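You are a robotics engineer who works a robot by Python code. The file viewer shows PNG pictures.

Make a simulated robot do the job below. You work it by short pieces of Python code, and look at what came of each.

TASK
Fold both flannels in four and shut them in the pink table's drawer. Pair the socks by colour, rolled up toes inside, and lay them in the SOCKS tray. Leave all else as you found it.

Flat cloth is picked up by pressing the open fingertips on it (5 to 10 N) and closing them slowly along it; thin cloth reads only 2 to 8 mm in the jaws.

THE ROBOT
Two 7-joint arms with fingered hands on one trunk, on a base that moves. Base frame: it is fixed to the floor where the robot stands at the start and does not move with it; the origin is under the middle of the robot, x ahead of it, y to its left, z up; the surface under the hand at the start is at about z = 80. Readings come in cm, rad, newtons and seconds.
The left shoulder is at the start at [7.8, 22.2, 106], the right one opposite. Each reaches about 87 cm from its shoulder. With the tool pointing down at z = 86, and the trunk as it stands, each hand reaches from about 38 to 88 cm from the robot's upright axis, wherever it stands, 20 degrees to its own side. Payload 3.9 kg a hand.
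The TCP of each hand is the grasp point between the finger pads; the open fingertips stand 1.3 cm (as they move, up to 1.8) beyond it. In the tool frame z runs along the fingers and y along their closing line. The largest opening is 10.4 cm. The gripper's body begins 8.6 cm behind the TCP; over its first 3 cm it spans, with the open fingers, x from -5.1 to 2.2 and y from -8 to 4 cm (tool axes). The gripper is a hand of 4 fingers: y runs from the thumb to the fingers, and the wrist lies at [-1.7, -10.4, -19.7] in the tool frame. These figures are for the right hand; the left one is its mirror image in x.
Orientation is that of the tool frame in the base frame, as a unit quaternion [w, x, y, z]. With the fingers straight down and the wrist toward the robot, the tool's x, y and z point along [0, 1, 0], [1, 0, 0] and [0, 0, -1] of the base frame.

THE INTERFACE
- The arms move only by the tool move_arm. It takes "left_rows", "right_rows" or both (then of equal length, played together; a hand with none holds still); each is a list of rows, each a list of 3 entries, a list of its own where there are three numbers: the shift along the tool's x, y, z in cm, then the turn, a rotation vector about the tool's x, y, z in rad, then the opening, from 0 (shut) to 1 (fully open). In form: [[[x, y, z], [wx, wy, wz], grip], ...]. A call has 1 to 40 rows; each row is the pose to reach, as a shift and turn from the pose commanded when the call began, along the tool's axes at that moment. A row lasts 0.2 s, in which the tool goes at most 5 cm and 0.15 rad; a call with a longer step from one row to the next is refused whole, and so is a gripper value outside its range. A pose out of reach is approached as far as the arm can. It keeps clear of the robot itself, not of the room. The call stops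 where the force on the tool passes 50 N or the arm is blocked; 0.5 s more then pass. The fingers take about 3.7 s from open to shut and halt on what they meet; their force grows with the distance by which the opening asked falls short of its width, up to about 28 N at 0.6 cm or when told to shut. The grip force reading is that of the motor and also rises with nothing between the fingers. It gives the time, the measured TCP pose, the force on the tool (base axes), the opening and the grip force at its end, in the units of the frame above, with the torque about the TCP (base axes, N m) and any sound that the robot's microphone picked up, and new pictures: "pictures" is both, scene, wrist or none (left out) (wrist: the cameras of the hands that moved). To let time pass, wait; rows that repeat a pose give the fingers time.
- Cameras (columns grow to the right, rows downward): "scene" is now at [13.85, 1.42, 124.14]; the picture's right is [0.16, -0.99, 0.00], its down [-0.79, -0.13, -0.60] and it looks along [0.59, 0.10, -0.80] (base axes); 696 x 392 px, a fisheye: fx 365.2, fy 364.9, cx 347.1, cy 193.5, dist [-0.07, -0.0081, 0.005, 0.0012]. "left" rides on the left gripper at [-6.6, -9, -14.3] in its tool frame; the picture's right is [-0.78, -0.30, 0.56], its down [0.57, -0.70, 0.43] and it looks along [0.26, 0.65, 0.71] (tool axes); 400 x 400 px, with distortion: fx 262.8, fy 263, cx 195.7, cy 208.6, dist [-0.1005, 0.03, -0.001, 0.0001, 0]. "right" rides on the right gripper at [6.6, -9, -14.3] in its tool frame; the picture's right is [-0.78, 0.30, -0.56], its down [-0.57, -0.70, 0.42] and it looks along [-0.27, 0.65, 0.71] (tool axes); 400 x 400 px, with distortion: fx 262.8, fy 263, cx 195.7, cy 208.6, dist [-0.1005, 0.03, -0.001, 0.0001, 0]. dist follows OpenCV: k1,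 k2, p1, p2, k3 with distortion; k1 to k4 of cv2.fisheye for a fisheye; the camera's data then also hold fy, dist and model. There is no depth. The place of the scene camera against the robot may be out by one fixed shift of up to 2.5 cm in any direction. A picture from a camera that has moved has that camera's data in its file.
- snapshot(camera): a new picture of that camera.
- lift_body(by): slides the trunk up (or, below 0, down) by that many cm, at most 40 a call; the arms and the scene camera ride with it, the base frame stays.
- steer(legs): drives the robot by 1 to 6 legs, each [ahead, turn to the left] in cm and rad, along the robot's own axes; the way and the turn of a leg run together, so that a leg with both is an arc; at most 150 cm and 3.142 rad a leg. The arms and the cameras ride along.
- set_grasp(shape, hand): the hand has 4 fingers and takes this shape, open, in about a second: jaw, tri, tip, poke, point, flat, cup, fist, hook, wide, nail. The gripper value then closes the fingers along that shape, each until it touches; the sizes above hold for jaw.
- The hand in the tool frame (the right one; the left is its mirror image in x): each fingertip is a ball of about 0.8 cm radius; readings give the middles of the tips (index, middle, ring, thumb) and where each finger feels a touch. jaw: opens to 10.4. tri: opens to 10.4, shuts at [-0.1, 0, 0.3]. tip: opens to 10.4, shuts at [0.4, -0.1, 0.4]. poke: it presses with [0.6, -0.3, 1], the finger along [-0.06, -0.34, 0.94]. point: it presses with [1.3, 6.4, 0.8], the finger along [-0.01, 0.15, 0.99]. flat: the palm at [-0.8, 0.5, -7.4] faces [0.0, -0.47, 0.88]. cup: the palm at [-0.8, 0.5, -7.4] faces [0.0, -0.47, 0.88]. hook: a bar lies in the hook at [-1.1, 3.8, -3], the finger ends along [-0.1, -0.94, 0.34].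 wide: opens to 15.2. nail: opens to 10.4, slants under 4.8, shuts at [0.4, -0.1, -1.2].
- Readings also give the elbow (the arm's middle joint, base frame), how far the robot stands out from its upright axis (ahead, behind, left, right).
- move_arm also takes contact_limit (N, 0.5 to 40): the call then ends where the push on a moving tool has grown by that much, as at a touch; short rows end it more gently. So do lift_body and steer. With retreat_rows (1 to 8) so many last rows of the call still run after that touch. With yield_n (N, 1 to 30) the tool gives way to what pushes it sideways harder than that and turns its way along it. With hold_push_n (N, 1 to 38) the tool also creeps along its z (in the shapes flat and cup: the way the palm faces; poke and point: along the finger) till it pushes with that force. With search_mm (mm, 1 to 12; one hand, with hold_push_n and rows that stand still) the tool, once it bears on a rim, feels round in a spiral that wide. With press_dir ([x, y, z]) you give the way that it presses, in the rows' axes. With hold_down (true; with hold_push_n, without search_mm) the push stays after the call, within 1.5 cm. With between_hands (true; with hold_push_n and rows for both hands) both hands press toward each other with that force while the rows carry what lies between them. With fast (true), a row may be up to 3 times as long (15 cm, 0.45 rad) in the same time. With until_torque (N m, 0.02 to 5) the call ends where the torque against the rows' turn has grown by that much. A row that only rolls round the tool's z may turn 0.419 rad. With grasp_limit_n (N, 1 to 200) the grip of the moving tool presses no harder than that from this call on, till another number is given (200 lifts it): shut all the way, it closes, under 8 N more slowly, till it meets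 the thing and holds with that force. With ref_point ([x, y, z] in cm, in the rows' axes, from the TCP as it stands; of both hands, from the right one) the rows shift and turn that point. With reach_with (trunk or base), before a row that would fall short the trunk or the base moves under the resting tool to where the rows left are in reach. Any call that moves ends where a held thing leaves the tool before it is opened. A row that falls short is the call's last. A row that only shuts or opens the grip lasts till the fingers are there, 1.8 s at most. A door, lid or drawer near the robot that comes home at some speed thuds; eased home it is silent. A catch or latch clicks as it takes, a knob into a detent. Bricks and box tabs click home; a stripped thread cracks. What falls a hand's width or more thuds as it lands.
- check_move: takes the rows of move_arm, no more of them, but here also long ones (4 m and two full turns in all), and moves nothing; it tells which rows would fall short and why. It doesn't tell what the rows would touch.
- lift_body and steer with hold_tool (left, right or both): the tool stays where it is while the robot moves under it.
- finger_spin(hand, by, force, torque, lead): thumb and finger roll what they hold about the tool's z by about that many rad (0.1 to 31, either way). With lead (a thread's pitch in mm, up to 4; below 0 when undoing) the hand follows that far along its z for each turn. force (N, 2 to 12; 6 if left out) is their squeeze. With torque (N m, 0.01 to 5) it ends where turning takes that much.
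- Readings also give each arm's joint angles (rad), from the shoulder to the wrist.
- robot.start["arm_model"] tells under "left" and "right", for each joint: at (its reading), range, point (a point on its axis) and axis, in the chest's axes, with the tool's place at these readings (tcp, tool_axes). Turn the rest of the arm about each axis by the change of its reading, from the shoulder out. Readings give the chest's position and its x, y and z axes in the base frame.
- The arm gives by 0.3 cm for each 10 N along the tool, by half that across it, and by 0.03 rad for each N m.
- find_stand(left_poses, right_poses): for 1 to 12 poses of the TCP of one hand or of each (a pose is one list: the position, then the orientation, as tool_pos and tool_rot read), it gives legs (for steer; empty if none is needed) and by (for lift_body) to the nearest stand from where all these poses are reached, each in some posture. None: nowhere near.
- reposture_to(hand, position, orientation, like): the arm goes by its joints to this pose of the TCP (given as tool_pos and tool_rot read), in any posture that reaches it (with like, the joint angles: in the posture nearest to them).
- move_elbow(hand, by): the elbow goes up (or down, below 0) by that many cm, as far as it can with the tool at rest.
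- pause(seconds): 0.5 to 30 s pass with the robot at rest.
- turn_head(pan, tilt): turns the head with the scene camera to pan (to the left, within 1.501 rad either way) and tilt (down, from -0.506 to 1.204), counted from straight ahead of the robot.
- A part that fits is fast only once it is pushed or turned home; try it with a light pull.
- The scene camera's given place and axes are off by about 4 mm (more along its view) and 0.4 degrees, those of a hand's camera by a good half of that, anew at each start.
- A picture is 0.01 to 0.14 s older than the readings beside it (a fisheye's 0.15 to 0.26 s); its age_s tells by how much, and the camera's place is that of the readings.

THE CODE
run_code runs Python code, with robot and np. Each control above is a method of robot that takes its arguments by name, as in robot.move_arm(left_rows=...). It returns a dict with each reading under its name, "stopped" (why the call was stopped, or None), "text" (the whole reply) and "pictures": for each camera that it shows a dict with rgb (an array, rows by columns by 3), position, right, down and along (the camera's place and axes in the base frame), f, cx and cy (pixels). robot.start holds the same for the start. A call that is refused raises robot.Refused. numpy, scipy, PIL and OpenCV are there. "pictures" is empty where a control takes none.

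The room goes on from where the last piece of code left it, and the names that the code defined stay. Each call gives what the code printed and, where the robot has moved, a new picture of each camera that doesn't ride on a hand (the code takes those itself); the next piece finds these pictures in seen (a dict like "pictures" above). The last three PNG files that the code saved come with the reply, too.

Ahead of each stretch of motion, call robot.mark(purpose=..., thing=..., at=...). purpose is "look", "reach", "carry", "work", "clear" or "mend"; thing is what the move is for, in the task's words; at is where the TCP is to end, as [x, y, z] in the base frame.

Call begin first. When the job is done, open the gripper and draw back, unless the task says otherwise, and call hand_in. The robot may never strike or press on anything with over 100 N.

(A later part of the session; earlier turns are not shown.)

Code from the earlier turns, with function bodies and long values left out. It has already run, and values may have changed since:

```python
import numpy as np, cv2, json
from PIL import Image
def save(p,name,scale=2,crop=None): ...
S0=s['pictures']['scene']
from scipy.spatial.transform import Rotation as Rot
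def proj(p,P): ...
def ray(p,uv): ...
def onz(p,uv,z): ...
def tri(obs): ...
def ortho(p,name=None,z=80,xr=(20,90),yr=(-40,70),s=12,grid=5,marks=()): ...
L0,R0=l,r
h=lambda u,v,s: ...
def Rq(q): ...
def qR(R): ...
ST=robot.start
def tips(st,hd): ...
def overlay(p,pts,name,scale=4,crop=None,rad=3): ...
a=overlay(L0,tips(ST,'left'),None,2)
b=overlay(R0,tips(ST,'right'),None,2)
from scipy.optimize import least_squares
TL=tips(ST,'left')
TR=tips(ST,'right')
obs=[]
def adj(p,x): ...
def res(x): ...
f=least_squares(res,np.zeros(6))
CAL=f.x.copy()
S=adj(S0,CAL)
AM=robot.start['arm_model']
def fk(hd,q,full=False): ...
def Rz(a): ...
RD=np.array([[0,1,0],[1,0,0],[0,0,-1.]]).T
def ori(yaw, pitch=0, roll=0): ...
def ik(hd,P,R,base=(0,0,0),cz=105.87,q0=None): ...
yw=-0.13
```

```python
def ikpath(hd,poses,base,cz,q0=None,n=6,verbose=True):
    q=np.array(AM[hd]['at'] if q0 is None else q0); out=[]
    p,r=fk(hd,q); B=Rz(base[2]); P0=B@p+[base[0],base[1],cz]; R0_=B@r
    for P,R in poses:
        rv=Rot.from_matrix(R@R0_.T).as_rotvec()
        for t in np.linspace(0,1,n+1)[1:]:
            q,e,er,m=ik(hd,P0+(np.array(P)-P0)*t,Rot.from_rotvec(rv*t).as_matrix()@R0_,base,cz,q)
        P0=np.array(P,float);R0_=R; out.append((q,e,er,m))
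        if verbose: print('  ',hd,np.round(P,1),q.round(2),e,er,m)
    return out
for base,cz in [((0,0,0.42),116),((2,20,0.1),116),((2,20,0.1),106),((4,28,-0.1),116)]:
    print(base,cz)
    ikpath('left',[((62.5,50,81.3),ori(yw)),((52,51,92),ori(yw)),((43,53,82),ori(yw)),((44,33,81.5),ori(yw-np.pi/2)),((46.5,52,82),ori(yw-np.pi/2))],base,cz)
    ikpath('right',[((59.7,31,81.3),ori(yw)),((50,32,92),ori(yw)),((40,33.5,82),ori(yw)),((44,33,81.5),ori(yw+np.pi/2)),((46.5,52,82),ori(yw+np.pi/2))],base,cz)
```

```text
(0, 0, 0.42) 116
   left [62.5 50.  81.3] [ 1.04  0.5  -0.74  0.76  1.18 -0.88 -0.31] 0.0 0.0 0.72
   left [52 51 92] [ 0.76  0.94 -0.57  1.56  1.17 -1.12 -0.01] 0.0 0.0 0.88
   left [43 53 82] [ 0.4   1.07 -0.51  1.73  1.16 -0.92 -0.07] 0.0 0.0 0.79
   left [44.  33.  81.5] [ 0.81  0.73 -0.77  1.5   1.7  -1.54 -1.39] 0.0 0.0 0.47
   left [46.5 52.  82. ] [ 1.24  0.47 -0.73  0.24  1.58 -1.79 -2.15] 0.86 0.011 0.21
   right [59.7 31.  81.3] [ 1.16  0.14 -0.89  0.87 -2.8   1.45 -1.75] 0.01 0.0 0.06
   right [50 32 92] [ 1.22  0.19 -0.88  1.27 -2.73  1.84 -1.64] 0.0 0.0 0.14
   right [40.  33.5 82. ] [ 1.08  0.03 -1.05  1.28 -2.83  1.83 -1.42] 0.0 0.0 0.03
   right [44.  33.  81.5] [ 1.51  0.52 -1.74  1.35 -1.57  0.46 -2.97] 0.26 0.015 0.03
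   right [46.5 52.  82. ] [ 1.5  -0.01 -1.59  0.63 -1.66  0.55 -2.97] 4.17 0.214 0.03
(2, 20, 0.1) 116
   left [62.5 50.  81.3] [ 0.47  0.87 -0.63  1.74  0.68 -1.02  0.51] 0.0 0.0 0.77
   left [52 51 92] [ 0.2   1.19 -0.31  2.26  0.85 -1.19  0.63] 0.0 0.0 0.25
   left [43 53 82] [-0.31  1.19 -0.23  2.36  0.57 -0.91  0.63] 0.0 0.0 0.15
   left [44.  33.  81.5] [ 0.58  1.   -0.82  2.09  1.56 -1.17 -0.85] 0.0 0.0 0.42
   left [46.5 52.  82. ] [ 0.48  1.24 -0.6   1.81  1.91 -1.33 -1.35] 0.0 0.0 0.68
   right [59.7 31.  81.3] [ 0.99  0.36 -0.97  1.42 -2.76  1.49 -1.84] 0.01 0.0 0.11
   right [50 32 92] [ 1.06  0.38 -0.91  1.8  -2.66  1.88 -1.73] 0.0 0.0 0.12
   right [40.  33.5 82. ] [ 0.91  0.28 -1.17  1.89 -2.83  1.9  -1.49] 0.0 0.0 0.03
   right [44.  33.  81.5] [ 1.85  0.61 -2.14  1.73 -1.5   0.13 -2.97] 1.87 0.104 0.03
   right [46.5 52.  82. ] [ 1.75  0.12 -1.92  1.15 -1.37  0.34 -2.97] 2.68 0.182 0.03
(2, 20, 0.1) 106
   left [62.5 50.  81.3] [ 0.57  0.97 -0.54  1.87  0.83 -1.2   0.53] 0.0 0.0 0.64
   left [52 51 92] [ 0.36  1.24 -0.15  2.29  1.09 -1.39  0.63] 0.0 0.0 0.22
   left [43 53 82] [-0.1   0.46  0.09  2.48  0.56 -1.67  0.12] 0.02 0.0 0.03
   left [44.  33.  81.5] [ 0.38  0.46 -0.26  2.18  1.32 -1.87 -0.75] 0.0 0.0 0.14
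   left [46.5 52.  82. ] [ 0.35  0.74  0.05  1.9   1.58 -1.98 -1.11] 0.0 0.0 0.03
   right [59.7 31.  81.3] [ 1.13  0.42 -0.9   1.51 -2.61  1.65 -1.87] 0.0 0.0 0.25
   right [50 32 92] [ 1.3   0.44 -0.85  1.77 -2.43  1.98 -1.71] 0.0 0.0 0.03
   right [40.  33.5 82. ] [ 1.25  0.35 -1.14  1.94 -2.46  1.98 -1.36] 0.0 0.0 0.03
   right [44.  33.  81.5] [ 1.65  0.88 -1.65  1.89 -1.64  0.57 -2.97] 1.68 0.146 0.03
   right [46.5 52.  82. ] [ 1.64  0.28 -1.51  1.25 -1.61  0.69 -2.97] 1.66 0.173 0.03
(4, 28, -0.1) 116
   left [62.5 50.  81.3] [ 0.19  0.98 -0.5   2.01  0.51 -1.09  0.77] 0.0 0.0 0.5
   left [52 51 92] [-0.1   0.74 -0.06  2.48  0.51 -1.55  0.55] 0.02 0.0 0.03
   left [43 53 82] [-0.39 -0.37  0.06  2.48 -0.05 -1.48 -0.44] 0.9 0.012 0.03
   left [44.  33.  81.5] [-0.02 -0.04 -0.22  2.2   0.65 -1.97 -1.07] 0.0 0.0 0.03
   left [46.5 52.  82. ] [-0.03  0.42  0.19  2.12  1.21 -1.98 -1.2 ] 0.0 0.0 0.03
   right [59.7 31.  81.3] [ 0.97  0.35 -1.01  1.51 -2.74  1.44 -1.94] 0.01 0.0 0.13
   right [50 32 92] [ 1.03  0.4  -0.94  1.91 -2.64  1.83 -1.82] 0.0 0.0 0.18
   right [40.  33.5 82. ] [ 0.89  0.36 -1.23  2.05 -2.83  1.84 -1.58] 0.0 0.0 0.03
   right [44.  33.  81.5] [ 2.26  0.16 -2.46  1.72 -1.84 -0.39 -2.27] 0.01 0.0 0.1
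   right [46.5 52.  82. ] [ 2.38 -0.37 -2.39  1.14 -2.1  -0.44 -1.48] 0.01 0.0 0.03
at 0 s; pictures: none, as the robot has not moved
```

```python
qnat=np.array([0.78,1.228,-0.335,2.197,1.127,-1.63,0.911])
print(fk('right',qnat)[0].round(1),fk('right',qnat)[1].round(2))
for base,cz in [((0,0,0.45),105.87),((0,0,0.65),105.87)]:
    print(base,cz)
    ikpath('left',[((62.5,50.5,81.3),ori(yw)),((52,51,92),ori(yw)),((46,53,82),ori(yw))],base,cz)
    o=ikpath('right',[((55,26,97),ori(yw)),((59.3,30.5,81.3),ori(yw)),((50,32,92),ori(yw)),((43,33,82),ori(yw)),((44,33,81.5),ori(yw+np.pi/2)),((46,49,82),ori(yw+np.pi/2))],base,cz,q0=qnat)
    q1=o[0][0]; q0=np.array(AM['right']['at'])
    for t in np.linspace(0,1,9):
        p,r=fk('right',q0+(q1-q0)*t); print((Rz(base[2])@p+[0,0,cz]).round(1),(Rz(base[2])@r)[:,2].round(2))
```

```text
[ 55.3 -23.5  -5.2] [[-0.01  1.    0.  ]
 [ 1.    0.01  0.01]
 [ 0.01  0.   -1.  ]]
(0, 0, 0.45) 105.87
   left [62.5 50.5 81.3] [ 1.14  0.56 -0.71  0.89  1.18 -1.06 -0.22] 0.01 0.0 0.86
   left [52 51 92] [ 0.94  0.94 -0.53  1.54  1.25 -1.31  0.01] 0.0 0.0 0.7
   left [46 53 82] [ 0.62  1.04 -0.48  1.71  1.23 -1.13 -0.03] 0.0 0.0 0.81
   right [55 26 97] [ 1.43  0.55 -1.05  1.68  0.88 -1.97  1.77] 0.0 0.0 0.04
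   right [59.3 30.5 81.3] [ 1.31  0.37 -1.28  1.33  0.73 -1.63  1.79] 0.0 0.0 0.38
   right [50 32 92] [ 1.43  0.34 -1.14  1.56  0.83 -1.95  1.89] 0.0 0.0 0.05
   right [43 33 82] [ 1.3   0.22 -1.29  1.62  0.73 -1.93  2.09] 0.0 0.0 0.08
   right [44.  33.  81.5] [ 1.31  0.68 -1.35  1.85  1.08 -0.88  0.57] 0.0 0.0 0.66
   right [46 49 82] [ 1.51  0.08 -1.32  0.96  1.35 -0.85  0.23] 0.02 0.0 0.48
[49.7  6.3 94.9] [ 0.    0.01 -1.  ]
[ 40.8  18.8 102.1] [-0.46  0.58 -0.67]
[ 36.   24.8 115.6] [-0.63  0.76  0.12]
[ 40.1  26.2 127.7] [-0.19  0.63  0.75]
[ 50.   27.1 131.5] [0.53 0.48 0.7 ]
[ 58.8  29.2 126.1] [0.91 0.41 0.08]
[ 62.3  30.9 115.5] [ 0.74  0.33 -0.59]
[ 60.1  30.2 104.5] [ 0.32  0.19 -0.93]
[55. 26. 97.] [ 0.  0. -1.]
(0, 0, 0.65) 105.87
   left [62.5 50.5 81.3] [ 1.44  0.24 -1.1   0.45  1.58 -0.91 -0.4 ] 2.16 0.009 0.42
   left [52 51 92] [ 1.37  0.81 -1.06  1.31  1.52 -1.07 -0.02] 0.0 0.0 0.94
   left [46 53 82] [ 1.14  0.97 -1.09  1.53  1.46 -0.89 -0.03] 0.0 0.0 0.99
   right [55 26 97] [ 1.38  0.9  -1.07  1.91  1.03 -1.98  1.91] 0.0 0.0 0.03
   right [59.3 30.5 81.3] [ 1.25  0.72 -1.3   1.61  0.8  -1.67  1.92] 0.0 0.0 0.34
   right [50 32 92] [ 1.39  0.67 -1.17  1.81  0.97 -1.98  2.04] 0.0 0.0 0.03
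   right [43 33 82] [ 1.28  0.53 -1.32  1.85  0.86 -1.96  2.25] 0.0 0.0 0.05
   right [44.  33.  81.5] [ 1.3   1.01 -1.42  2.05  1.02 -0.82  0.73] 0.0 0.0 0.46
   right [46 49 82] [ 1.46  0.47 -1.41  1.33  1.26 -0.81  0.48] 0.0 0.0 0.87
[47.5 16.1 94.9] [-0.    0.01 -1.  ]
[ 36.   25.5 101.6] [-0.56  0.47 -0.68]
[ 29.9  29.9 114.5] [-0.77  0.64  0.09]
[ 33.6  31.8 126.2] [-0.3   0.64  0.71]
[ 43.5  33.8 130.1] [0.43 0.63 0.65]
[ 52.9  35.7 125. ] [0.82 0.58 0.02]
[ 57.8  35.9 114.7] [ 0.66  0.42 -0.62]
[ 57.8  32.7 104.1] [ 0.27  0.21 -0.94]
[55. 26. 97.] [ 0. -0. -1.]
at 0 s; pictures: none, as the robot has not moved
```

```python
from scipy.interpolate import PchipInterpolator, CubicSpline
from scipy.spatial.transform import RotationSpline
CUR=robot.start; GR={'left':1.0,'right':1.0}
def upd(r):
    global CUR
    if 'left_tool_pos' in r: CUR=r
    return r
def pose(hd): return np.array(CUR[hd+'_tool_pos'],float),Rq(CUR[hd+'_tool_rot'])
def brief(r,hands=('left','right')):
    print('t',r['t'],'stopped:',r['stopped'],'base',r['robot x, y, heading'],'chest z',r['chest position'][2])
    for hd in hands:
        R=Rq(r[hd+'_tool_rot'])
        print(' ',hd,r[hd+'_tool_pos'],'yaw %.2f'%np.arctan2(-R[0,0],R[1,0]),'z',R[:,2].round(2),'F',r[hd+'_contact_force'],'gap',r[hd+'_finger_gap'],'gf',r[hd+'_grasp_force'],'q',r[hd+'_joint angles'])
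    ex=[k for k in r if k not in robot.start]
    for k in ex: print('  ',k,r[k])
def cal(p):
    x=CAL.copy(); x[:3]=Rz(CUR['robot x, y, heading'][2])@x[:3]; return adj(p,x)
def scene(): return cal(robot.snapshot(camera='scene')['pictures']['scene'])
def cam(hd): return robot.snapshot(camera=hd)['pictures'][hd]
def _path(hd,wps):
    P0,R0_=pose(hd)
    Ps=[P0]+[np.array(w[0],float) if w[0] is not None else P0 for w in wps]
    Rs=[R0_]; gs=[GR[hd]]
    for w in wps:
        Rs.append(w[1] if len(w)>1 and w[1] is not None else Rs[-1]); gs.append(w[2] if len(w)>2 and w[2] is not None else gs[-1])
    d=[max(np.linalg.norm(Ps[i+1]-Ps[i]),25*Rot.from_matrix(Rs[i+1]@Rs[i].T).magnitude(),8*abs(gs[i+1]-gs[i]),0.05) for i in range(len(wps))]
    return np.array(Ps),Rs,np.array(gs),np.array(d)
def mkrows(left=None,right=None,v=3.5,w=0.12,n=None,ease=True,hold=0):
    H={k:_path(k,x) for k,x in (('left',left),('right',right)) if x}
    if len(H)==2 and len(H['left'][3])==len(H['right'][3]):
        d=np.maximum(H['left'][3],H['right'][3]); H={k:x[:3]+(d,) for k,x in H.items()}
    F={}
    for k,(Ps,Rs,gs,d) in H.items():
        s=np.r_[0,np.cumsum(d)]/d.sum()
        F[k]=(PchipInterpolator(s,Ps),RotationSpline(s,Rot.from_matrix(np.array(Rs))),PchipInterpolator(s,gs),Ps[0],Rs[0])
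    def build(n):
        t=np.arange(n+1)/n
        if ease:
            tt=np.linspace(0,1,401); a=min(0.4,2.5/n); vel=np.clip(np.minimum(tt,1-tt)/a,0.15,1); c=np.r_[0,np.cumsum((vel[1:]+vel[:-1])/2)]; t=np.interp(t,tt,c/c[-1])
        out={};ok=True
        for k,(fp,fr,fg,P0,R0_) in F.items():
            P=fp(t);R=fr(t);g=np.clip(fg(t),0,1)
            if np.linalg.norm(np.diff(P,axis=0),axis=1).max()>v or (R[1:]*R[:-1].inv()).magnitude().max()>w: ok=False
            sh=(P-P0)@R0_; rv=(Rot.from_matrix(R0_).inv()*R).as_rotvec()
            rows=[[sh[i].round(3).tolist(),rv[i].round(4).tolist(),round(float(g[i]),3)] for i in range(1,n+1)]
            out[k+'_rows']=rows+[rows[-1]]*hold
        return out,ok
    if n: return build(n)[0]
    for n in range(1,41-hold):
        o,ok=build(n)
        if ok: return o
    return o
def run(rows,show=True,**kw):
    r=upd(robot.move_arm(**rows,**kw))
    for k in ('left','right'):
        if k+'_rows' in rows: GR[k]=rows[k+'_rows'][-1][2]
    if show: brief(r,[k[:-5] for k in rows])
    return r
def chk(rows): 
    t=robot.check_move(**rows)['text']; print(len(list(rows.values())[0]),'rows:',t); return t
robot.mark(purpose='reach',thing='white flannel',at=[59.3,30.5,82])
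r=upd(robot.steer(legs=[[0,0.45]])); brief(r)
S=scene(); ortho(S,'o.png',z=80.5,xr=(25,80),yr=(-5,70),s=16)
```

```text
t 1.9 stopped: None base [-0.19, 0.02, 0.451] chest z 105.87
  left [33.49, 50.77, 99.88] yaw 0.46 z [ 0. -0. -1.] F [-0.1, -0.2, 0.3] gap 10.35 gf 0.1 q [0.421, 1.278, 0.038, 2.244, 1.171, -1.618, 0.744]
  right [49.72, 6.32, 94.84] yaw 0.46 z [-0.    0.01 -1.  ] F [0.0, 0.1, 0.0] gap 10.38 gf 0.0 q [0.778, 1.23, -0.333, 2.197, -2.014, 1.628, -2.231]
at 2 s; pictures: scene, o.png
```

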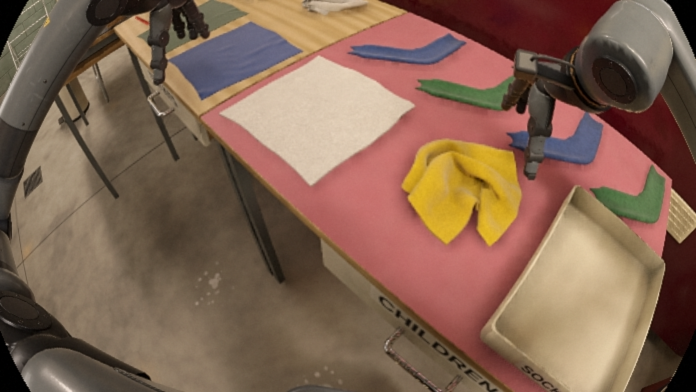

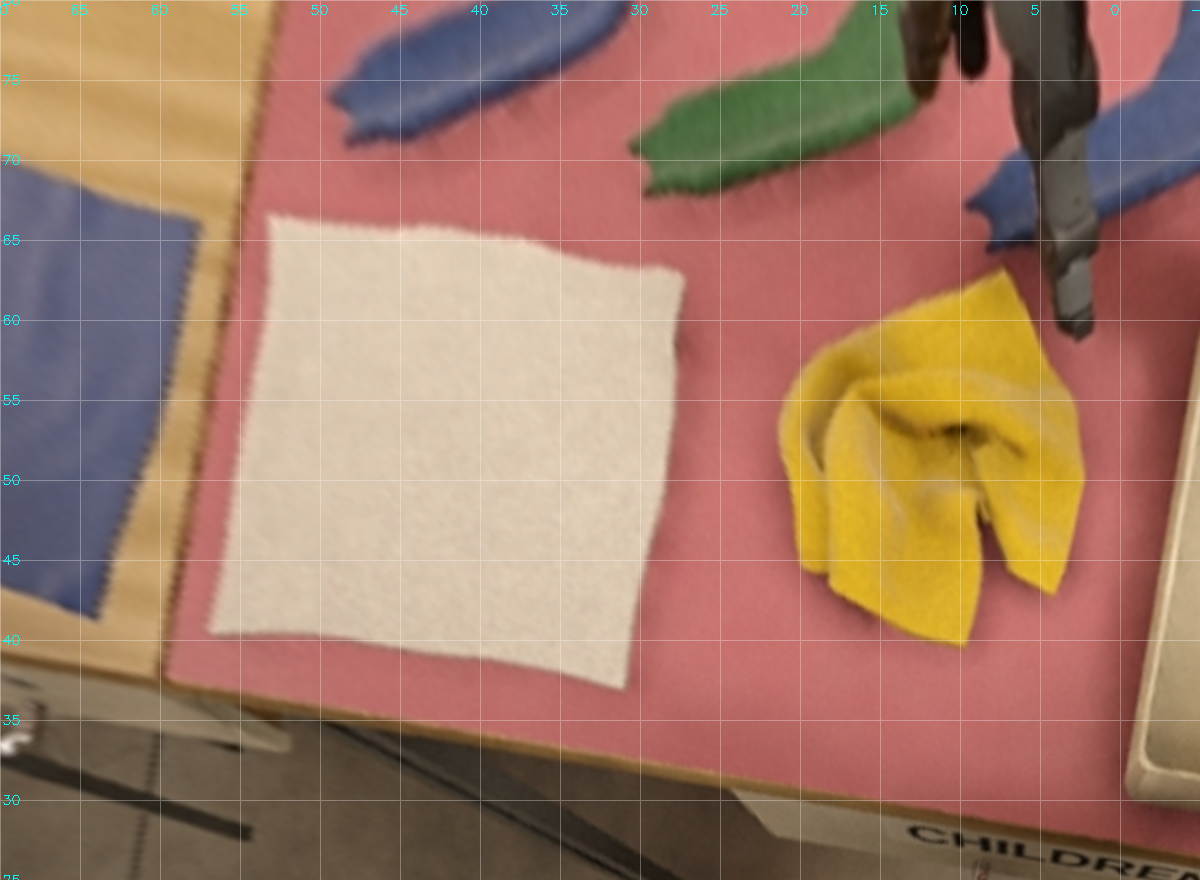

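```python
S1=S; L1=cam('left'); R1=cam('right')
save(L1,'l.png'); save(R1,'r.png'); save(S1,'s.png',2.5)
FLc,FRc,NRc,NLc=map(np.array,[(66.5,53.2),(62.9,27.2),(36.9,30.9),(40.4,56.9)])
u=(FLc-NLc+FRc-NRc);u/=np.linalg.norm(u); vv=np.array([-u[1],u[0]]); yw=np.arctan2(u[1],u[0]); print(yw)
gl=FLc-3.9*u-3.0*vv; gr=FRc-3.9*u+3.0*vv; print(gl,gr)
rows=mkrows(left=[([gl[0]-4,gl[1],91],ori(yw+0.1),0.55),([*gl,84.5],ori(yw),0.43)],right=[([gr[0]-2,gr[1]-5,92],ori(yw+0.1),0.55),([*gr,84.5],ori(yw),0.43)])
chk(rows)
rows2=mkrows(left=[([*gl,84.5],ori(yw)),([*gl,81],ori(yw)),([*(gl-9*u),92],ori(yw,0.2)),([*(gl-17*u),82.5],ori(yw,0.4))],right=[([*gr,84.5],ori(yw)),([*gr,81],ori(yw)),([*(gr-9*u),92],ori(yw,0.2)),([*(gr-17*u),82.5],ori(yw,0.4))])
chk(rows2)
```

```text
-0.141090819895756
[62.21688402 50.77824082] [59.46062309 30.71861997]
15 rows: every row is in reach
left fingertips at the last pose, as now bent (base frame): [[67.8, 48.8, 84.2], [68.3, 51.0, 84.1], [68.6, 53.4, 84.5], [56.2, 51.6, 84.4]]
right fingertips at the last pose, as now bent (base frame): [[65.4, 31.1, 84.2], [65.2, 28.8, 84.1], [64.9, 26.4, 84.5], [53.5, 31.6, 84.4]]
29 rows: every row is in reach
left fingertips at the last pose, as now bent (base frame): [[50.7, 51.2, 84.5], [51.1, 53.5, 84.5], [51.3, 55.9, 84.9], [39.9, 54.0, 80.1]]
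right fingertips at the last pose, as now bent (base frame): [[48.3, 33.5, 84.5], [48.1, 31.2, 84.5], [47.6, 28.9, 84.8], [37.2, 33.9, 80.1]]
at 2 s; pictures: scene, l.png, r.png, s.png
```

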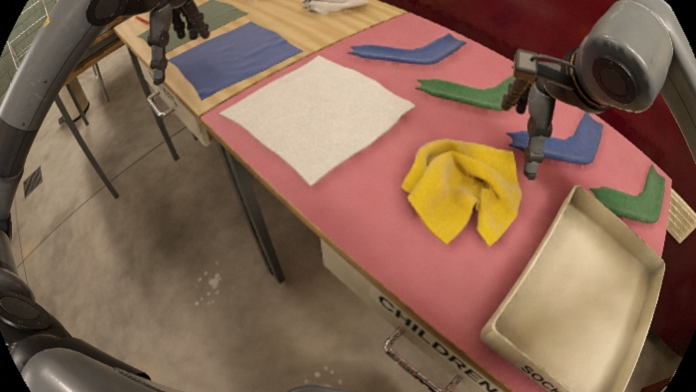

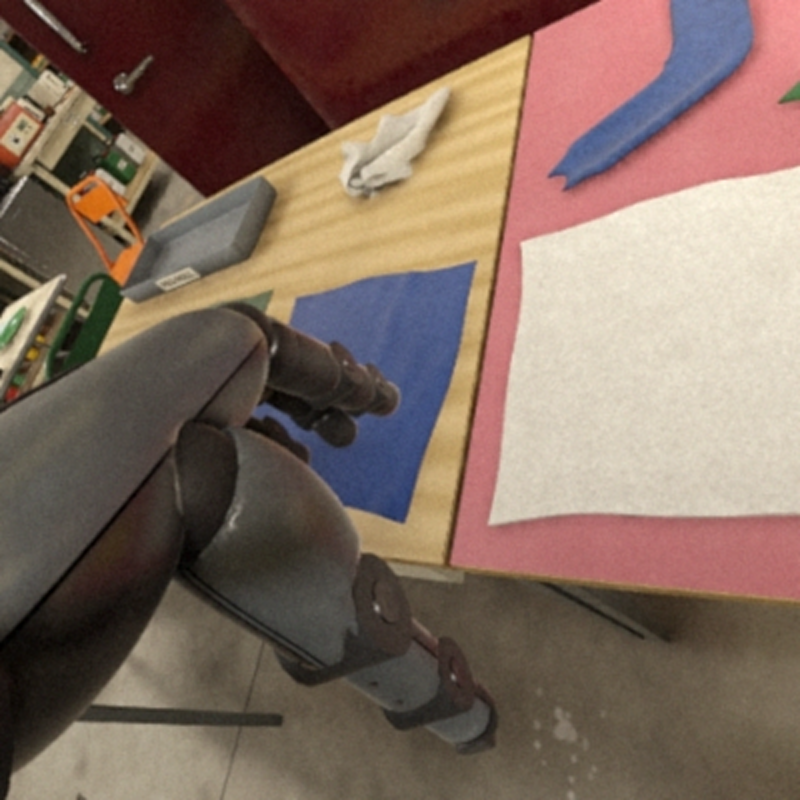

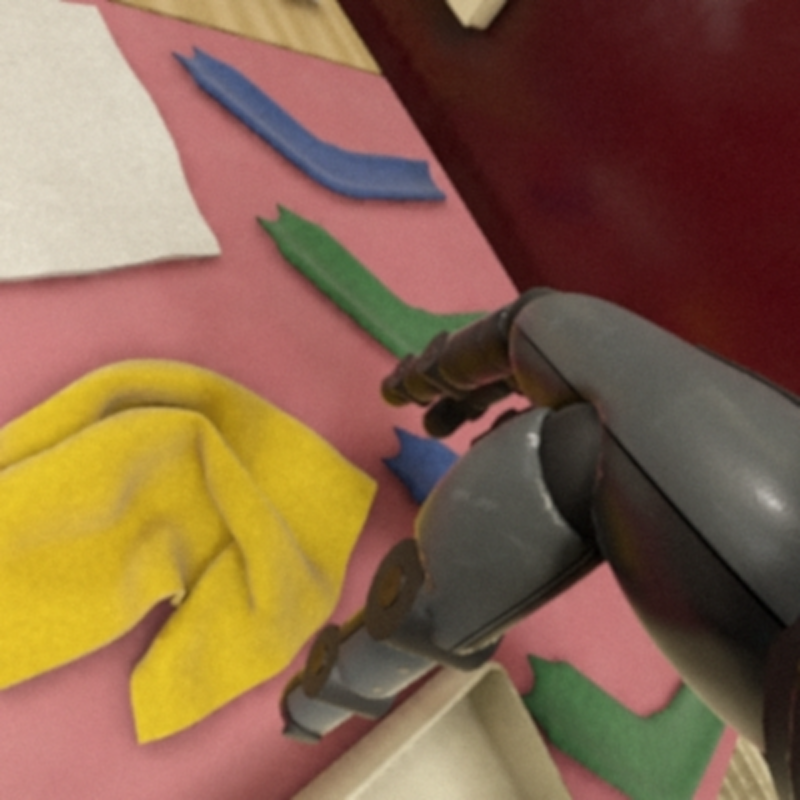

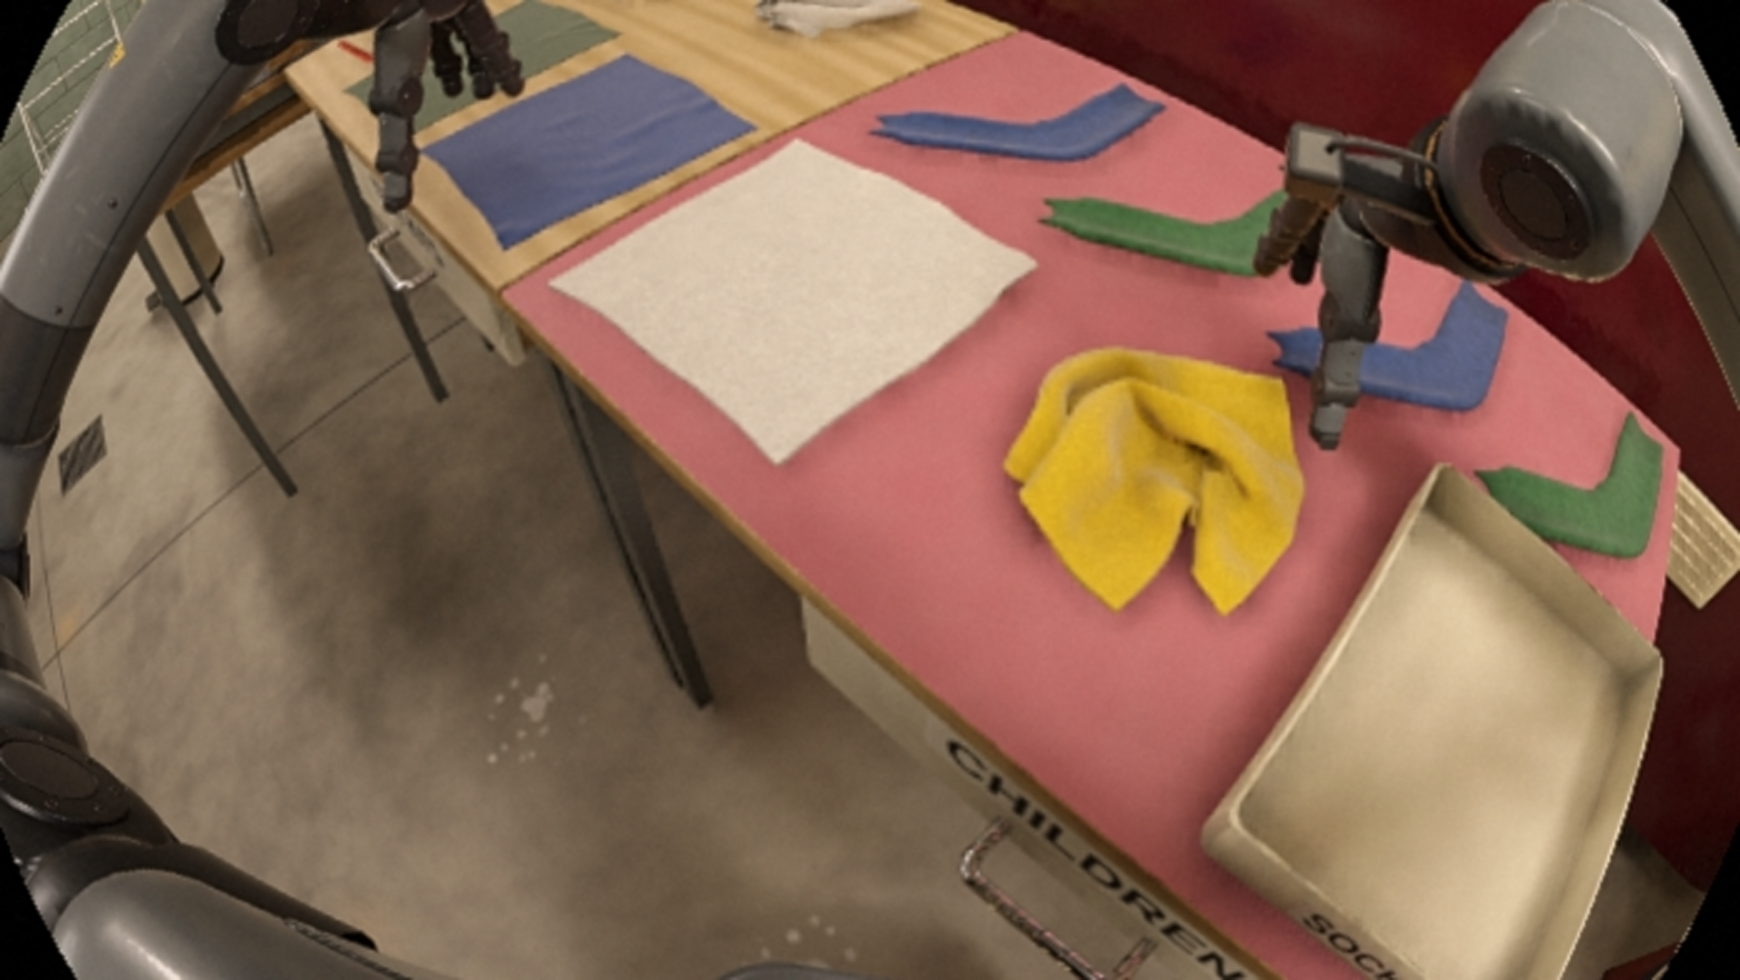

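```python
print('white FL',tri([(S1,h(798,139,2.5)),(L1,h(521,241,2))]),tri([(R1,h(98,6,2)),(L1,h(521,241,2))]))
print('white NL',tri([(S1,h(548,284,2.5)),(L1,h(489,525,2))]))
print('white FR',tri([(S1,h(1038,263,2.5)),(R1,h(221,255,2))]),tri([(L0,h(554,451,2)),(R1,h(221,255,2))]))
print('table NL',tri([(S1,h(502,292,2.5)),(L1,h(448,567,2))]))
print('yA',tri([(S1,h(1281,378,2.5)),(R1,h(377,484,2))]))
print('yB',tri([(S1,h(1226,616,2.5)),(R1,h(140,745,2))]))
print('ytop',tri([(S1,h(1134,380,2.5)),(R1,h(199,411,2))]))
robot.mark(purpose='reach',thing='white flannel',at=[*gl,84.5])
r=run(rows)
Lw=cam('left');Rw=cam('right');S=scene()
save(Lw,'l.png'); save(Rw,'r.png')
print(r['left_fingertips'],r['right_fingertips'])
```

```text
white FL (array([65.8 , 52.48, 80.86]), [0.18, 0.18]) (array([65.14, 52.33, 81.31]), [0.08, 0.08])
white NL (array([39.37, 55.5 , 81.67]), [0.29, 0.29])
white FR (array([61.34, 26.52, 81.6 ]), [0.25, 0.25]) (array([61.78, 26.65, 80.97]), [0.13, 0.13])
table NL (array([36.83, 58.65, 81.43]), [0.43, 0.43])
yA (array([59.09,  7.14, 84.07]), [0.16, 0.16])
yB (array([41.76,  3.97, 82.17]), [0.13, 0.13])
ytop (array([51.29, 15.28, 85.25]), [0.01, 0.01])
t 5.3 stopped: None base [-0.19, 0.02, 0.451] chest z 105.85
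  left [62.21, 50.77, 84.51] yaw -0.14 z [ 0. -0. -1.] F [-0.5, -0.1, 0.2] gap 4.44 gf 0.0 q [1.154, 0.581, -0.651, 0.927, 1.166, -1.129, -0.222]
  right [59.41, 30.78, 84.44] yaw -0.14 z [ 0. -0. -1.] F [-0.1, 0.0, -0.1] gap 4.5 gf 0.1 q [1.414, 0.374, -1.049, 1.061, -2.433, 1.627, -1.693]
   left joints allow a turn about the tool's z of [0.175, -0.349]
   right joints allow a turn about the tool's z of [0.698, -1.222]
[[-0.96, 3.01, 0.35], [1.06, 3.02, 0.38], [3.23, 3.1, -0.05], [-0.02, -3.01, 0.3]] [[1.02, 3.01, 0.45], [-1.1, 3.03, 0.5], [-3.15, 3.02, 0.0], [0.04, -3.09, 0.32]]
at 5 s; pictures: scene, l.png, r.png
```

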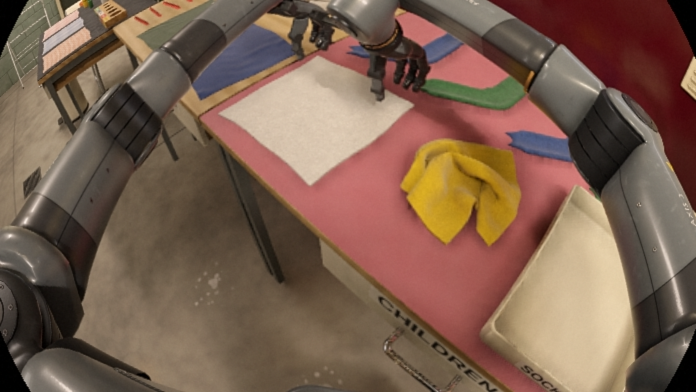

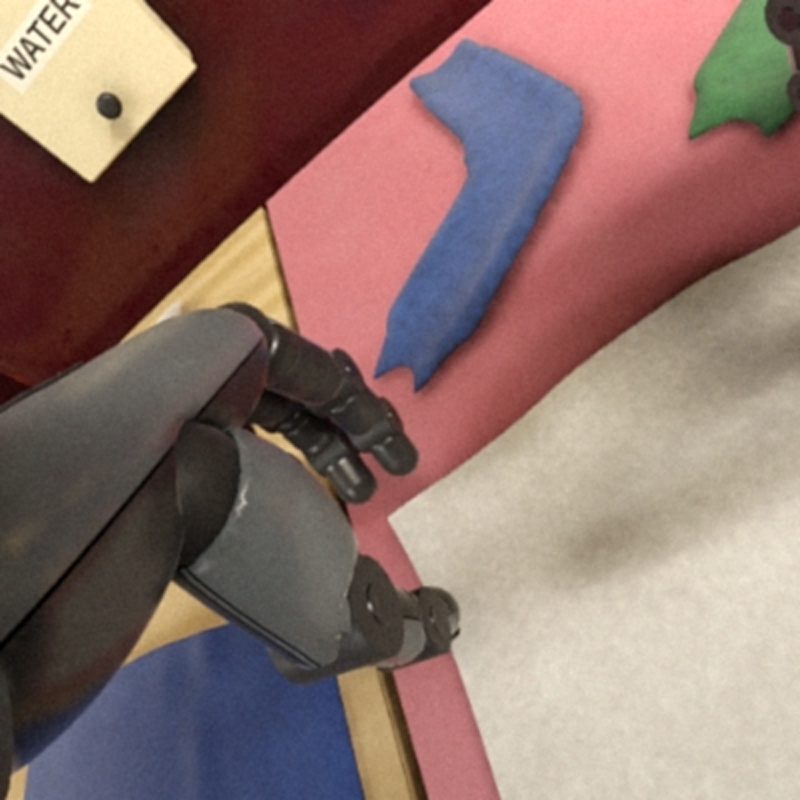

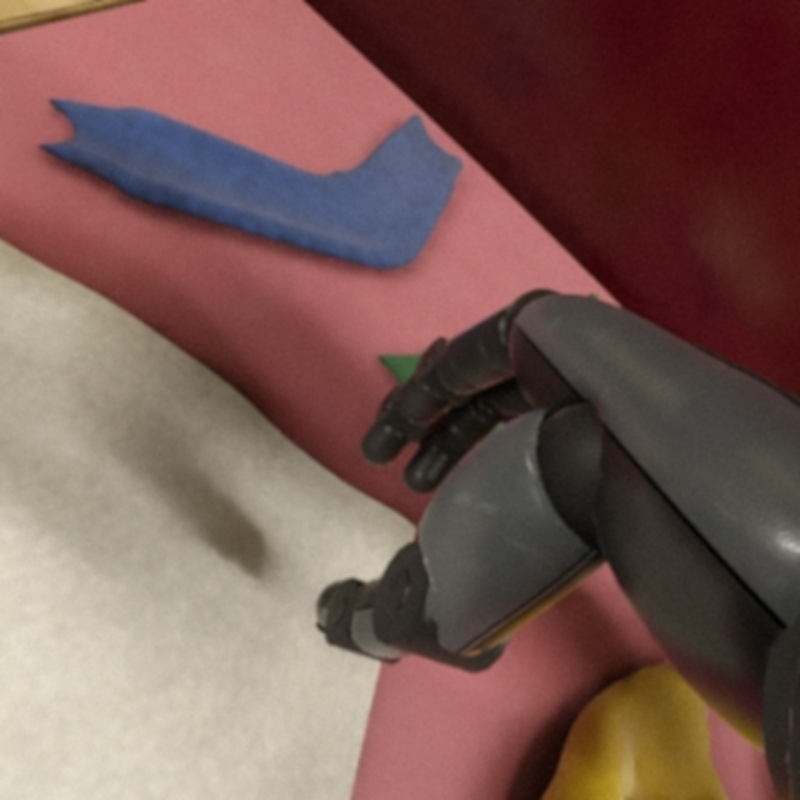

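```python
print('FL',tri([(Lw,h(387,518,2)),(R1,h(98,6,2))]),tri([(Lw,h(387,518,2)),(L1,h(521,241,2))]),tri([(Lw,h(387,518,2)),(S1,h(798,139,2.5))]))
print('toe',tri([(Lw,h(374,377,2)),(Rw,h(50,100,2))]),tri([(Lw,h(416,392,2)),(Rw,h(39,147,2))]))
a=ortho(Lw,None,z=80.8,xr=(52,76),yr=(40,60),s=25,grid=2,marks=tips(CUR,'left'))
b=ortho(Rw,None,z=80.8,xr=(52,76),yr=(22,42),s=25,grid=2,marks=tips(CUR,'right'))
Image.fromarray(np.hstack([a,b])).save('o.png')
```

```text
FL (array([64.96, 52.15, 81.42]), [0.13, 0.13]) (array([64.74, 52.16, 81.54]), [0.06, 0.06]) (array([65.03, 52.02, 81.46]), [0.26, 0.26])
toe (array([71.81, 49.19, 81.5 ]), [0.04, 0.04]) (array([69.04, 47.95, 81.51]), [0.03, 0.03])
at 5 s; pictures: o.png
```

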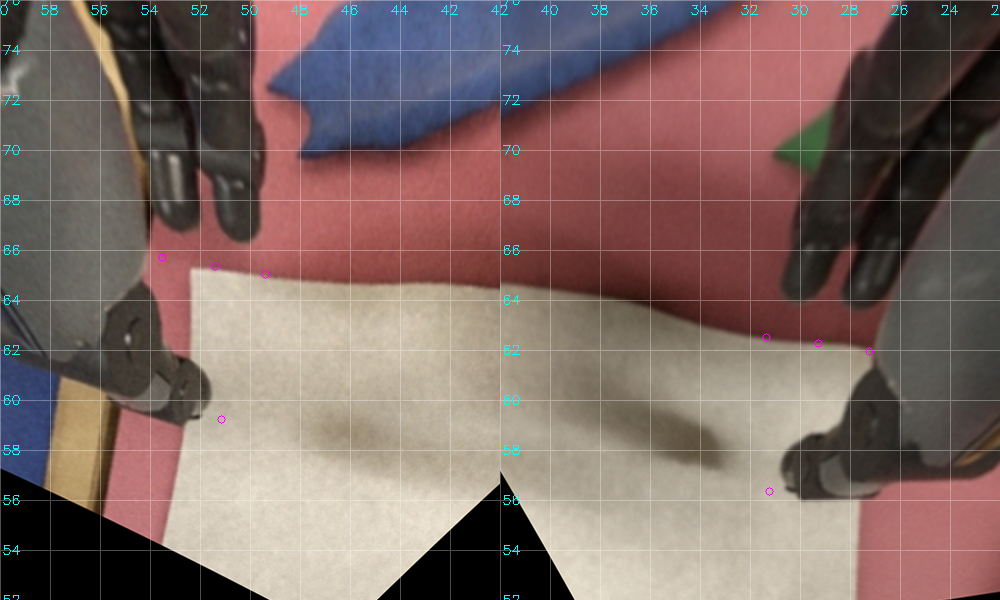

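```python
FLc,FRc=np.array([64.9,52.1]),np.array([61.5,26.7])
gl=FLc-4.0*u-3.0*vv; gr=FRc-4.0*u+3.0*vv; print(gl,gr)
robot.mark(purpose='reach',thing='white flannel',at=[*gl,82.3])
rows=mkrows(left=[([*gl,84.3],ori(yw),0.43)],right=[([*gr,84.3],ori(yw),0.43)],n=3,hold=8)
r=run(rows,hold_push_n=7); print(r['text'])
a=cam('left');b=cam('right')
Image.fromarray(np.hstack([overlay(a,tips(CUR,'left'),None,4,(100,170,300,370)),overlay(b,tips(CUR,'right'),None,4,(100,170,300,370))])).save('w.png')
```

```text
[60.5178777  49.69230314] [57.96161677 30.23268229]
t 8.0 stopped: None base [-0.18, 0.02, 0.451] chest z 105.85
  left [60.48, 49.66, 81.51] yaw -0.14 z [ 0.  0. -1.] F [0.8, 1.1, 5.5] gap 4.44 gf 0.0 q [1.037, 0.616, -0.651, 1.082, 1.115, -1.103, -0.154]
  right [57.96, 30.22, 81.61] yaw -0.15 z [ 0.    0.01 -1.  ] F [0.2, 0.3, 6.1] gap 4.5 gf 0.0 q [1.367, 0.382, -1.084, 1.124, -2.443, 1.618, -1.621]
   left_mean force [0.13, 0.16, 1.29]
   right_mean force [0.07, 0.17, 1.54]
   left joints allow a turn about the tool's z of [0.349, -0.349]
   right joints allow a turn about the tool's z of [0.698, -1.222]
t: 8.0
left_tool_pos: [60.48, 49.66, 81.51]
left_tool_rot: [-0.001, 0.755, 0.655, 0.002]
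left_contact_force: [0.8, 1.1, 5.5]
left_mean force: [0.13, 0.16, 1.29]
left_ft_torque: [0.04, -0.05, 0.02]
left_finger_gap: 4.44
left_grasp_force: 0.0
left_shape: jaw
left_fingertips: [[-0.96, 3.01, 0.35], [1.06, 3.02, 0.38], [3.23, 3.1, -0.05], [0.02, -3.06, 0.3]]
left_joint angles: [1.037, 0.616, -0.651, 1.082, 1.115, -1.103, -0.154]
left_elbow: [16.5, 44.2, 97.3]
right_tool_pos: [57.96, 30.22, 81.61]
right_tool_rot: [-0.002, 0.757, 0.653, 0.003]
right_contact_force: [0.2, 0.3, 6.1]
right_mean force: [0.07, 0.17, 1.54]
right_ft_torque: [0.0, -0.11, 0.02]
right_finger_gap: 4.5
right_grasp_force: 0.0
right_shape: jaw
right_fingertips: [[1.02, 3.01, 0.45], [-1.1, 3.03, 0.5], [-3.15, 3.02, 0.0], [0.04, -3.09, 0.32]]
right_joint angles: [1.367, 0.382, -1.084, 1.124, -2.443, 1.618, -1.621]
right_elbow: [44.0, -4.22, 103.0]
left joints allow a turn about the tool's z of: [0.349, -0.349]
right joints allow a turn about the tool's z of: [0.698, -1.222]
trunk travel left (down, up): [-51.1, 42.9]
robot x, y, heading: [-0.18, 0.02, 0.451]
stands out: [83.0, 24.0, 40.0, 30.0]
chest position: [-0.1, -0.07, 105.85]
chest axes: [[0.8998, 0.4364, 0.0013], [-0.4364, 0.8998, 0.0], [-0.0011, -0.0006, 1.0]]
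head pan, tilt: [0.161, 0.93]
at 8 s; pictures: scene, w.png
```

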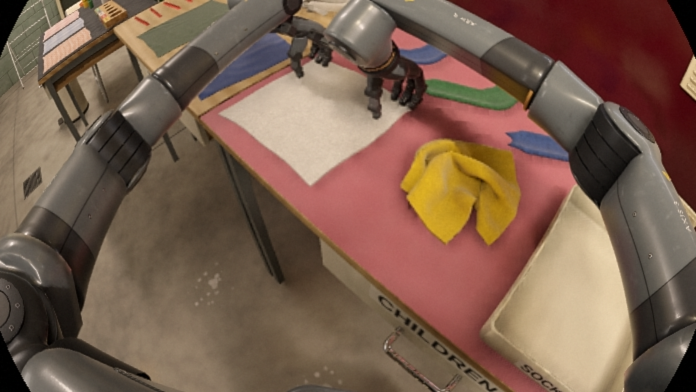

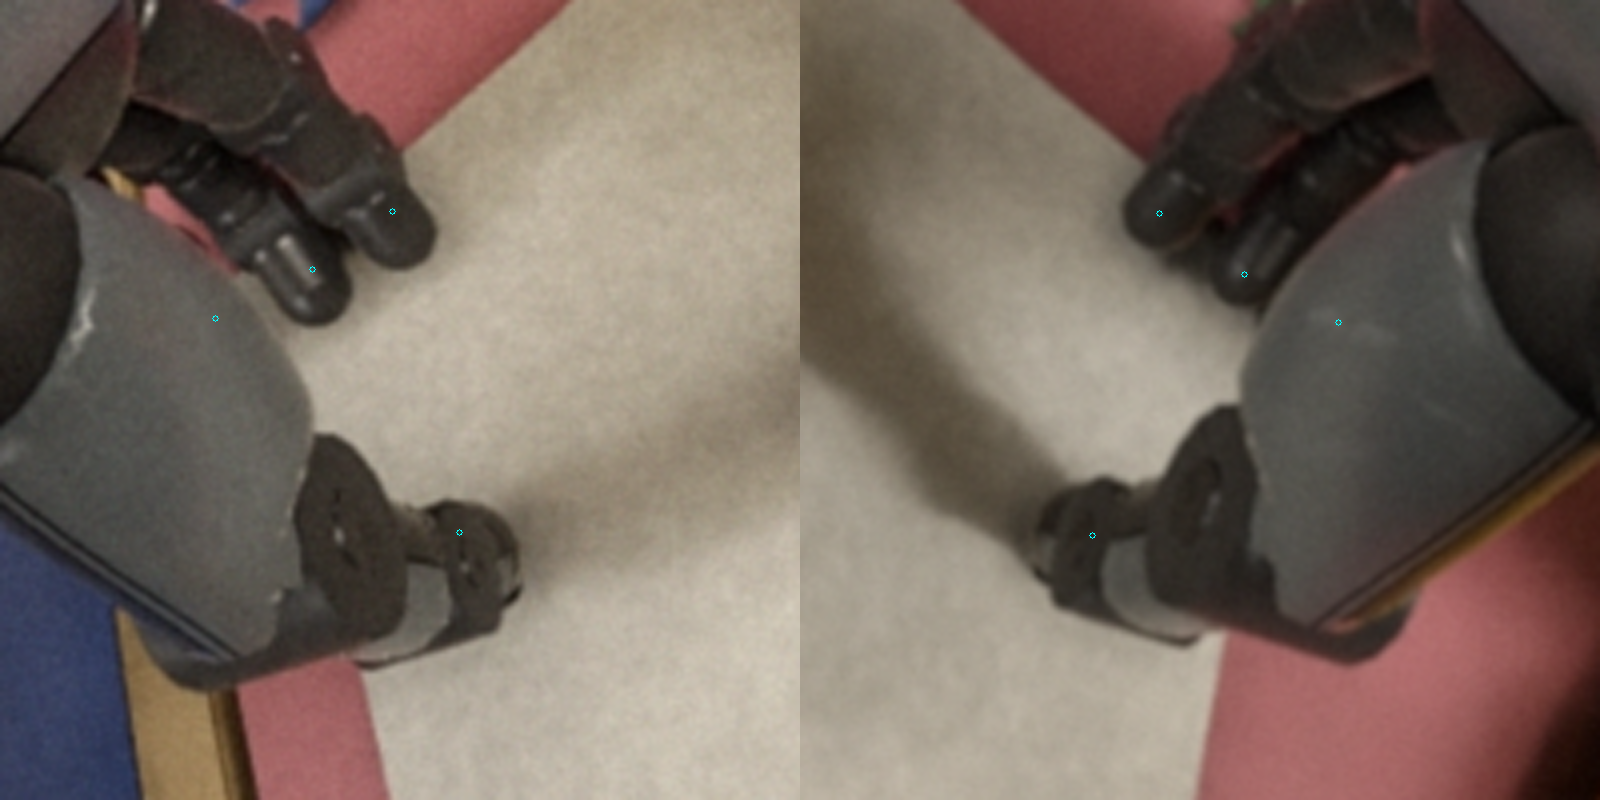

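```python
def closerows(hands,n=12,pre=0,post=2,g1=0.0):
    o={}
    for hd in hands:
        g0=GR[hd]
        o[hd+'_rows']=[[[0,0,0],[0,0,0],g0]]*pre+[[[0,0,0],[0,0,0],round(g0+(g1-g0)*(i+1)/n,3)] for i in range(n)]+[[[0,0,0],[0,0,0],g1]]*post
    return o
def wrists(name='w.png',crop=(40,100,360,400),sc=2.5):
    a=cam('left');b=cam('right')
    Image.fromarray(np.hstack([overlay(a,[],None,sc,crop),overlay(b,[],None,sc,crop)])).save(name); return a,b
robot.mark(purpose='work',thing='white flannel',at=[*gl,81.5])
r=run(closerows(['left','right']),hold_push_n=7)
print(r['left_fingertips'],r['right_fingertips'])
a,b=wrists(); S=scene(); save(S,'s.png',4,(200,10,460,200))
```

```text
t 13.4 stopped: None base [-0.19, 0.02, 0.451] chest z 105.84
  left [60.51, 49.52, 81.43] yaw -0.14 z [ 0.  0. -1.] F [1.1, -1.5, 7.9] gap 0.84 gf 28.5 q [1.033, 0.614, -0.649, 1.082, 1.115, -1.1, -0.155]
  right [57.95, 30.2, 81.55] yaw -0.15 z [ 0.  0. -1.] F [1.1, 1.4, 6.7] gap 0.81 gf 28.0 q [1.368, 0.382, -1.087, 1.122, -2.442, 1.616, -1.621]
   left_mean force [0.75, -0.82, 6.72]
   right_mean force [0.61, 0.75, 6.73]
   left joints allow a turn about the tool's z of [0.349, -0.349]
   right joints allow a turn about the tool's z of [0.698, -1.222]
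[[-0.83, 1.1, 0.26], [1.1, 1.28, 0.32], [2.97, 0.79, 0.09], [-0.01, -0.63, -0.05]] [[0.77, 1.3, 0.25], [-1.14, 1.06, 0.33], [-3.0, 0.7, 0.01], [-0.01, -0.25, -0.05]]
at 13 s; pictures: scene, w.png, s.png
```

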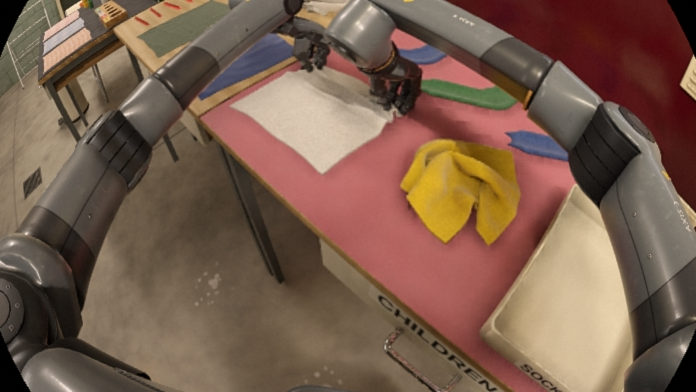

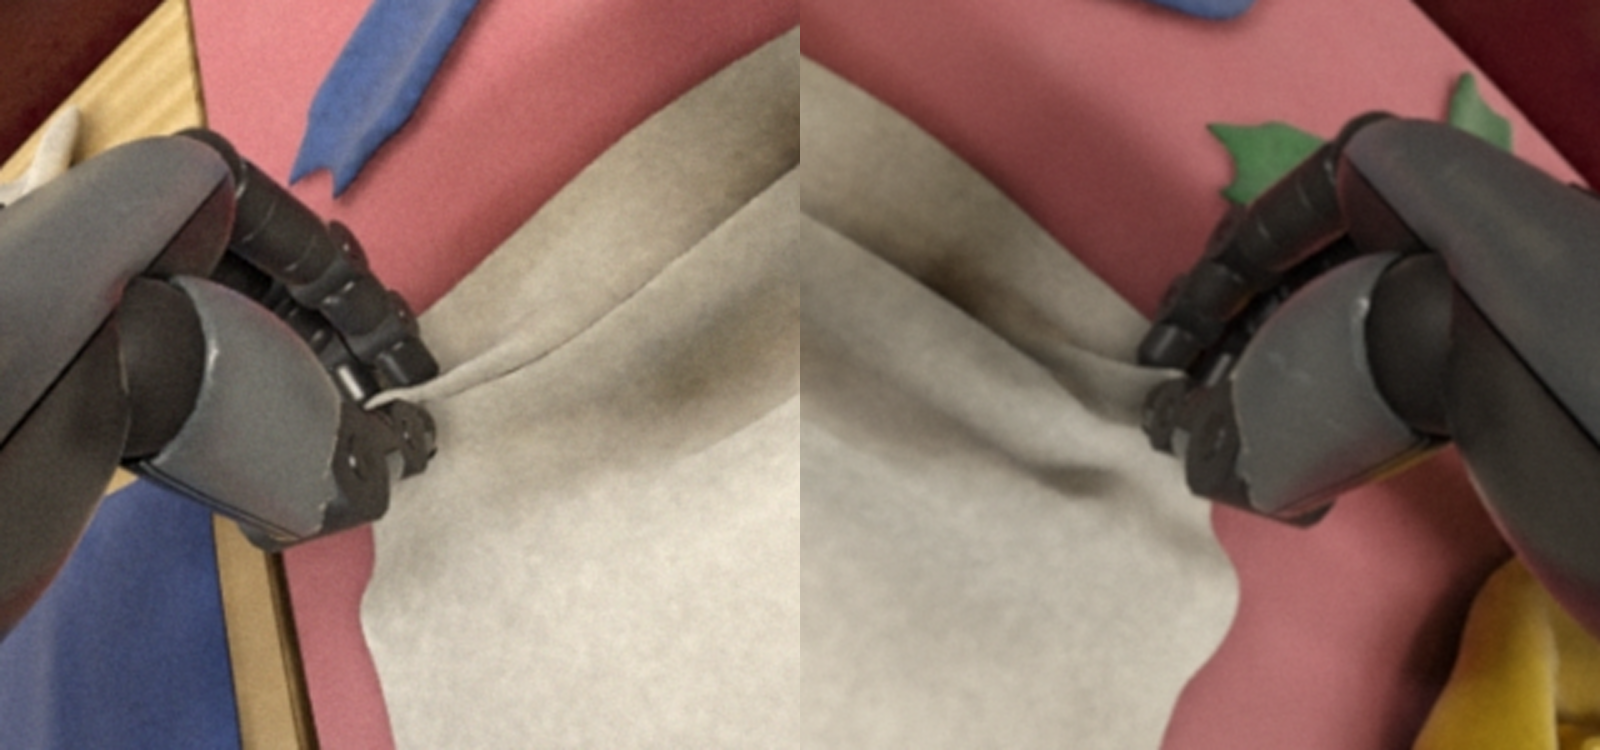

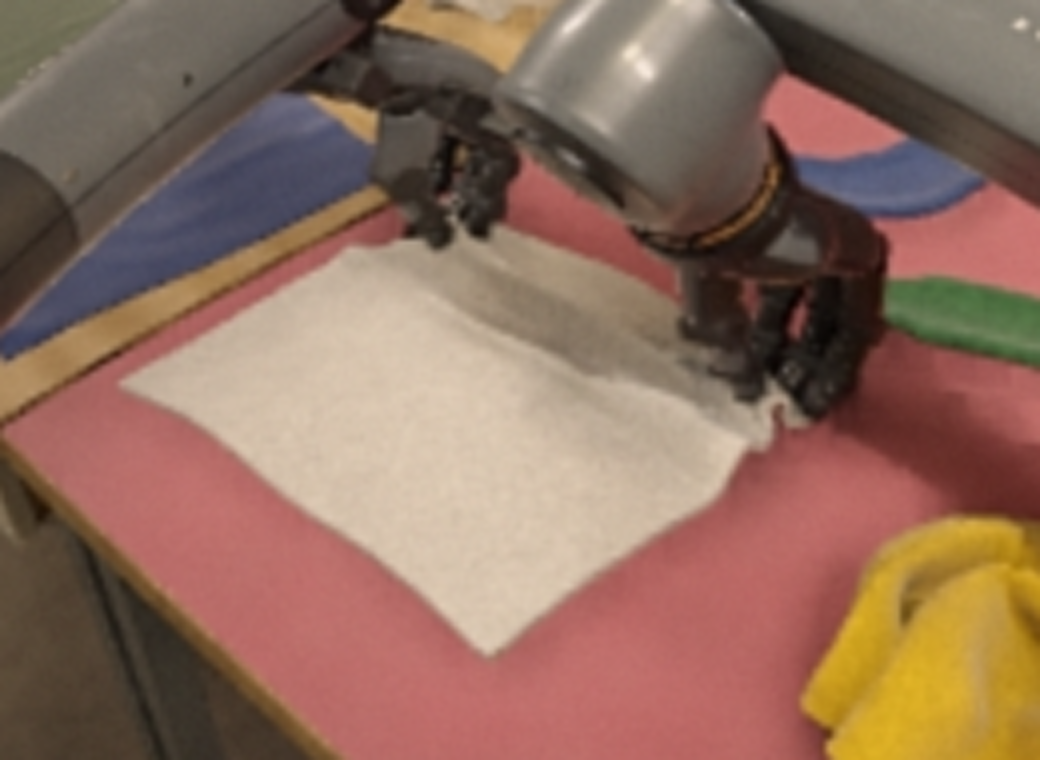

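```python
ZC=81.0
NLc=onz(S,np.array(h(120,384,4))+[200,10],ZC)[:2]; NRc=onz(S,np.array(h(489,659,4))+[200,10],ZC)[:2]; print(NLc,NRc)
pl,_=pose('left');pr,_=pose('right')
sl=(pl[:2]-NLc)@u; sr=(pr[:2]-NRc)@u; print(sl,sr,(pl[:2]-NLc)@vv,(pr[:2]-NRc)@vv)
def wp(p,s0,s,z,pit): return ([*(p[:2]+(s-s0)*u),z],ori(yw,pit),0.0)
path=[(19.0,84.0,0.0),(16.5,87.5,0.08),(13,89.0,0.2),(9.5,87.5,0.32),(7.3,84.6,0.4)]
rows=mkrows(left=[wp(pl,sl,*k) for k in path],right=[wp(pr,sr,*k) for k in path],v=1.6)
chk(rows)
```

```text
[42.7245731  56.09125645] [39.24538103 30.64648668]
18.532767476502936 18.58154111108585 -4.004915858309001 2.188252951512698
15 rows: every row is in reach
left fingertips at the last pose, as now bent (base frame): [[50.4, 50.3, 84.2], [50.8, 52.2, 84.3], [50.5, 54.1, 84.3], [48.8, 51.3, 83.8]]
right fingertips at the last pose, as now bent (base frame): [[48.2, 32.4, 84.4], [47.8, 30.5, 84.4], [47.0, 28.7, 84.5], [46.5, 31.8, 84.1]]
at 13 s; pictures: scene
```

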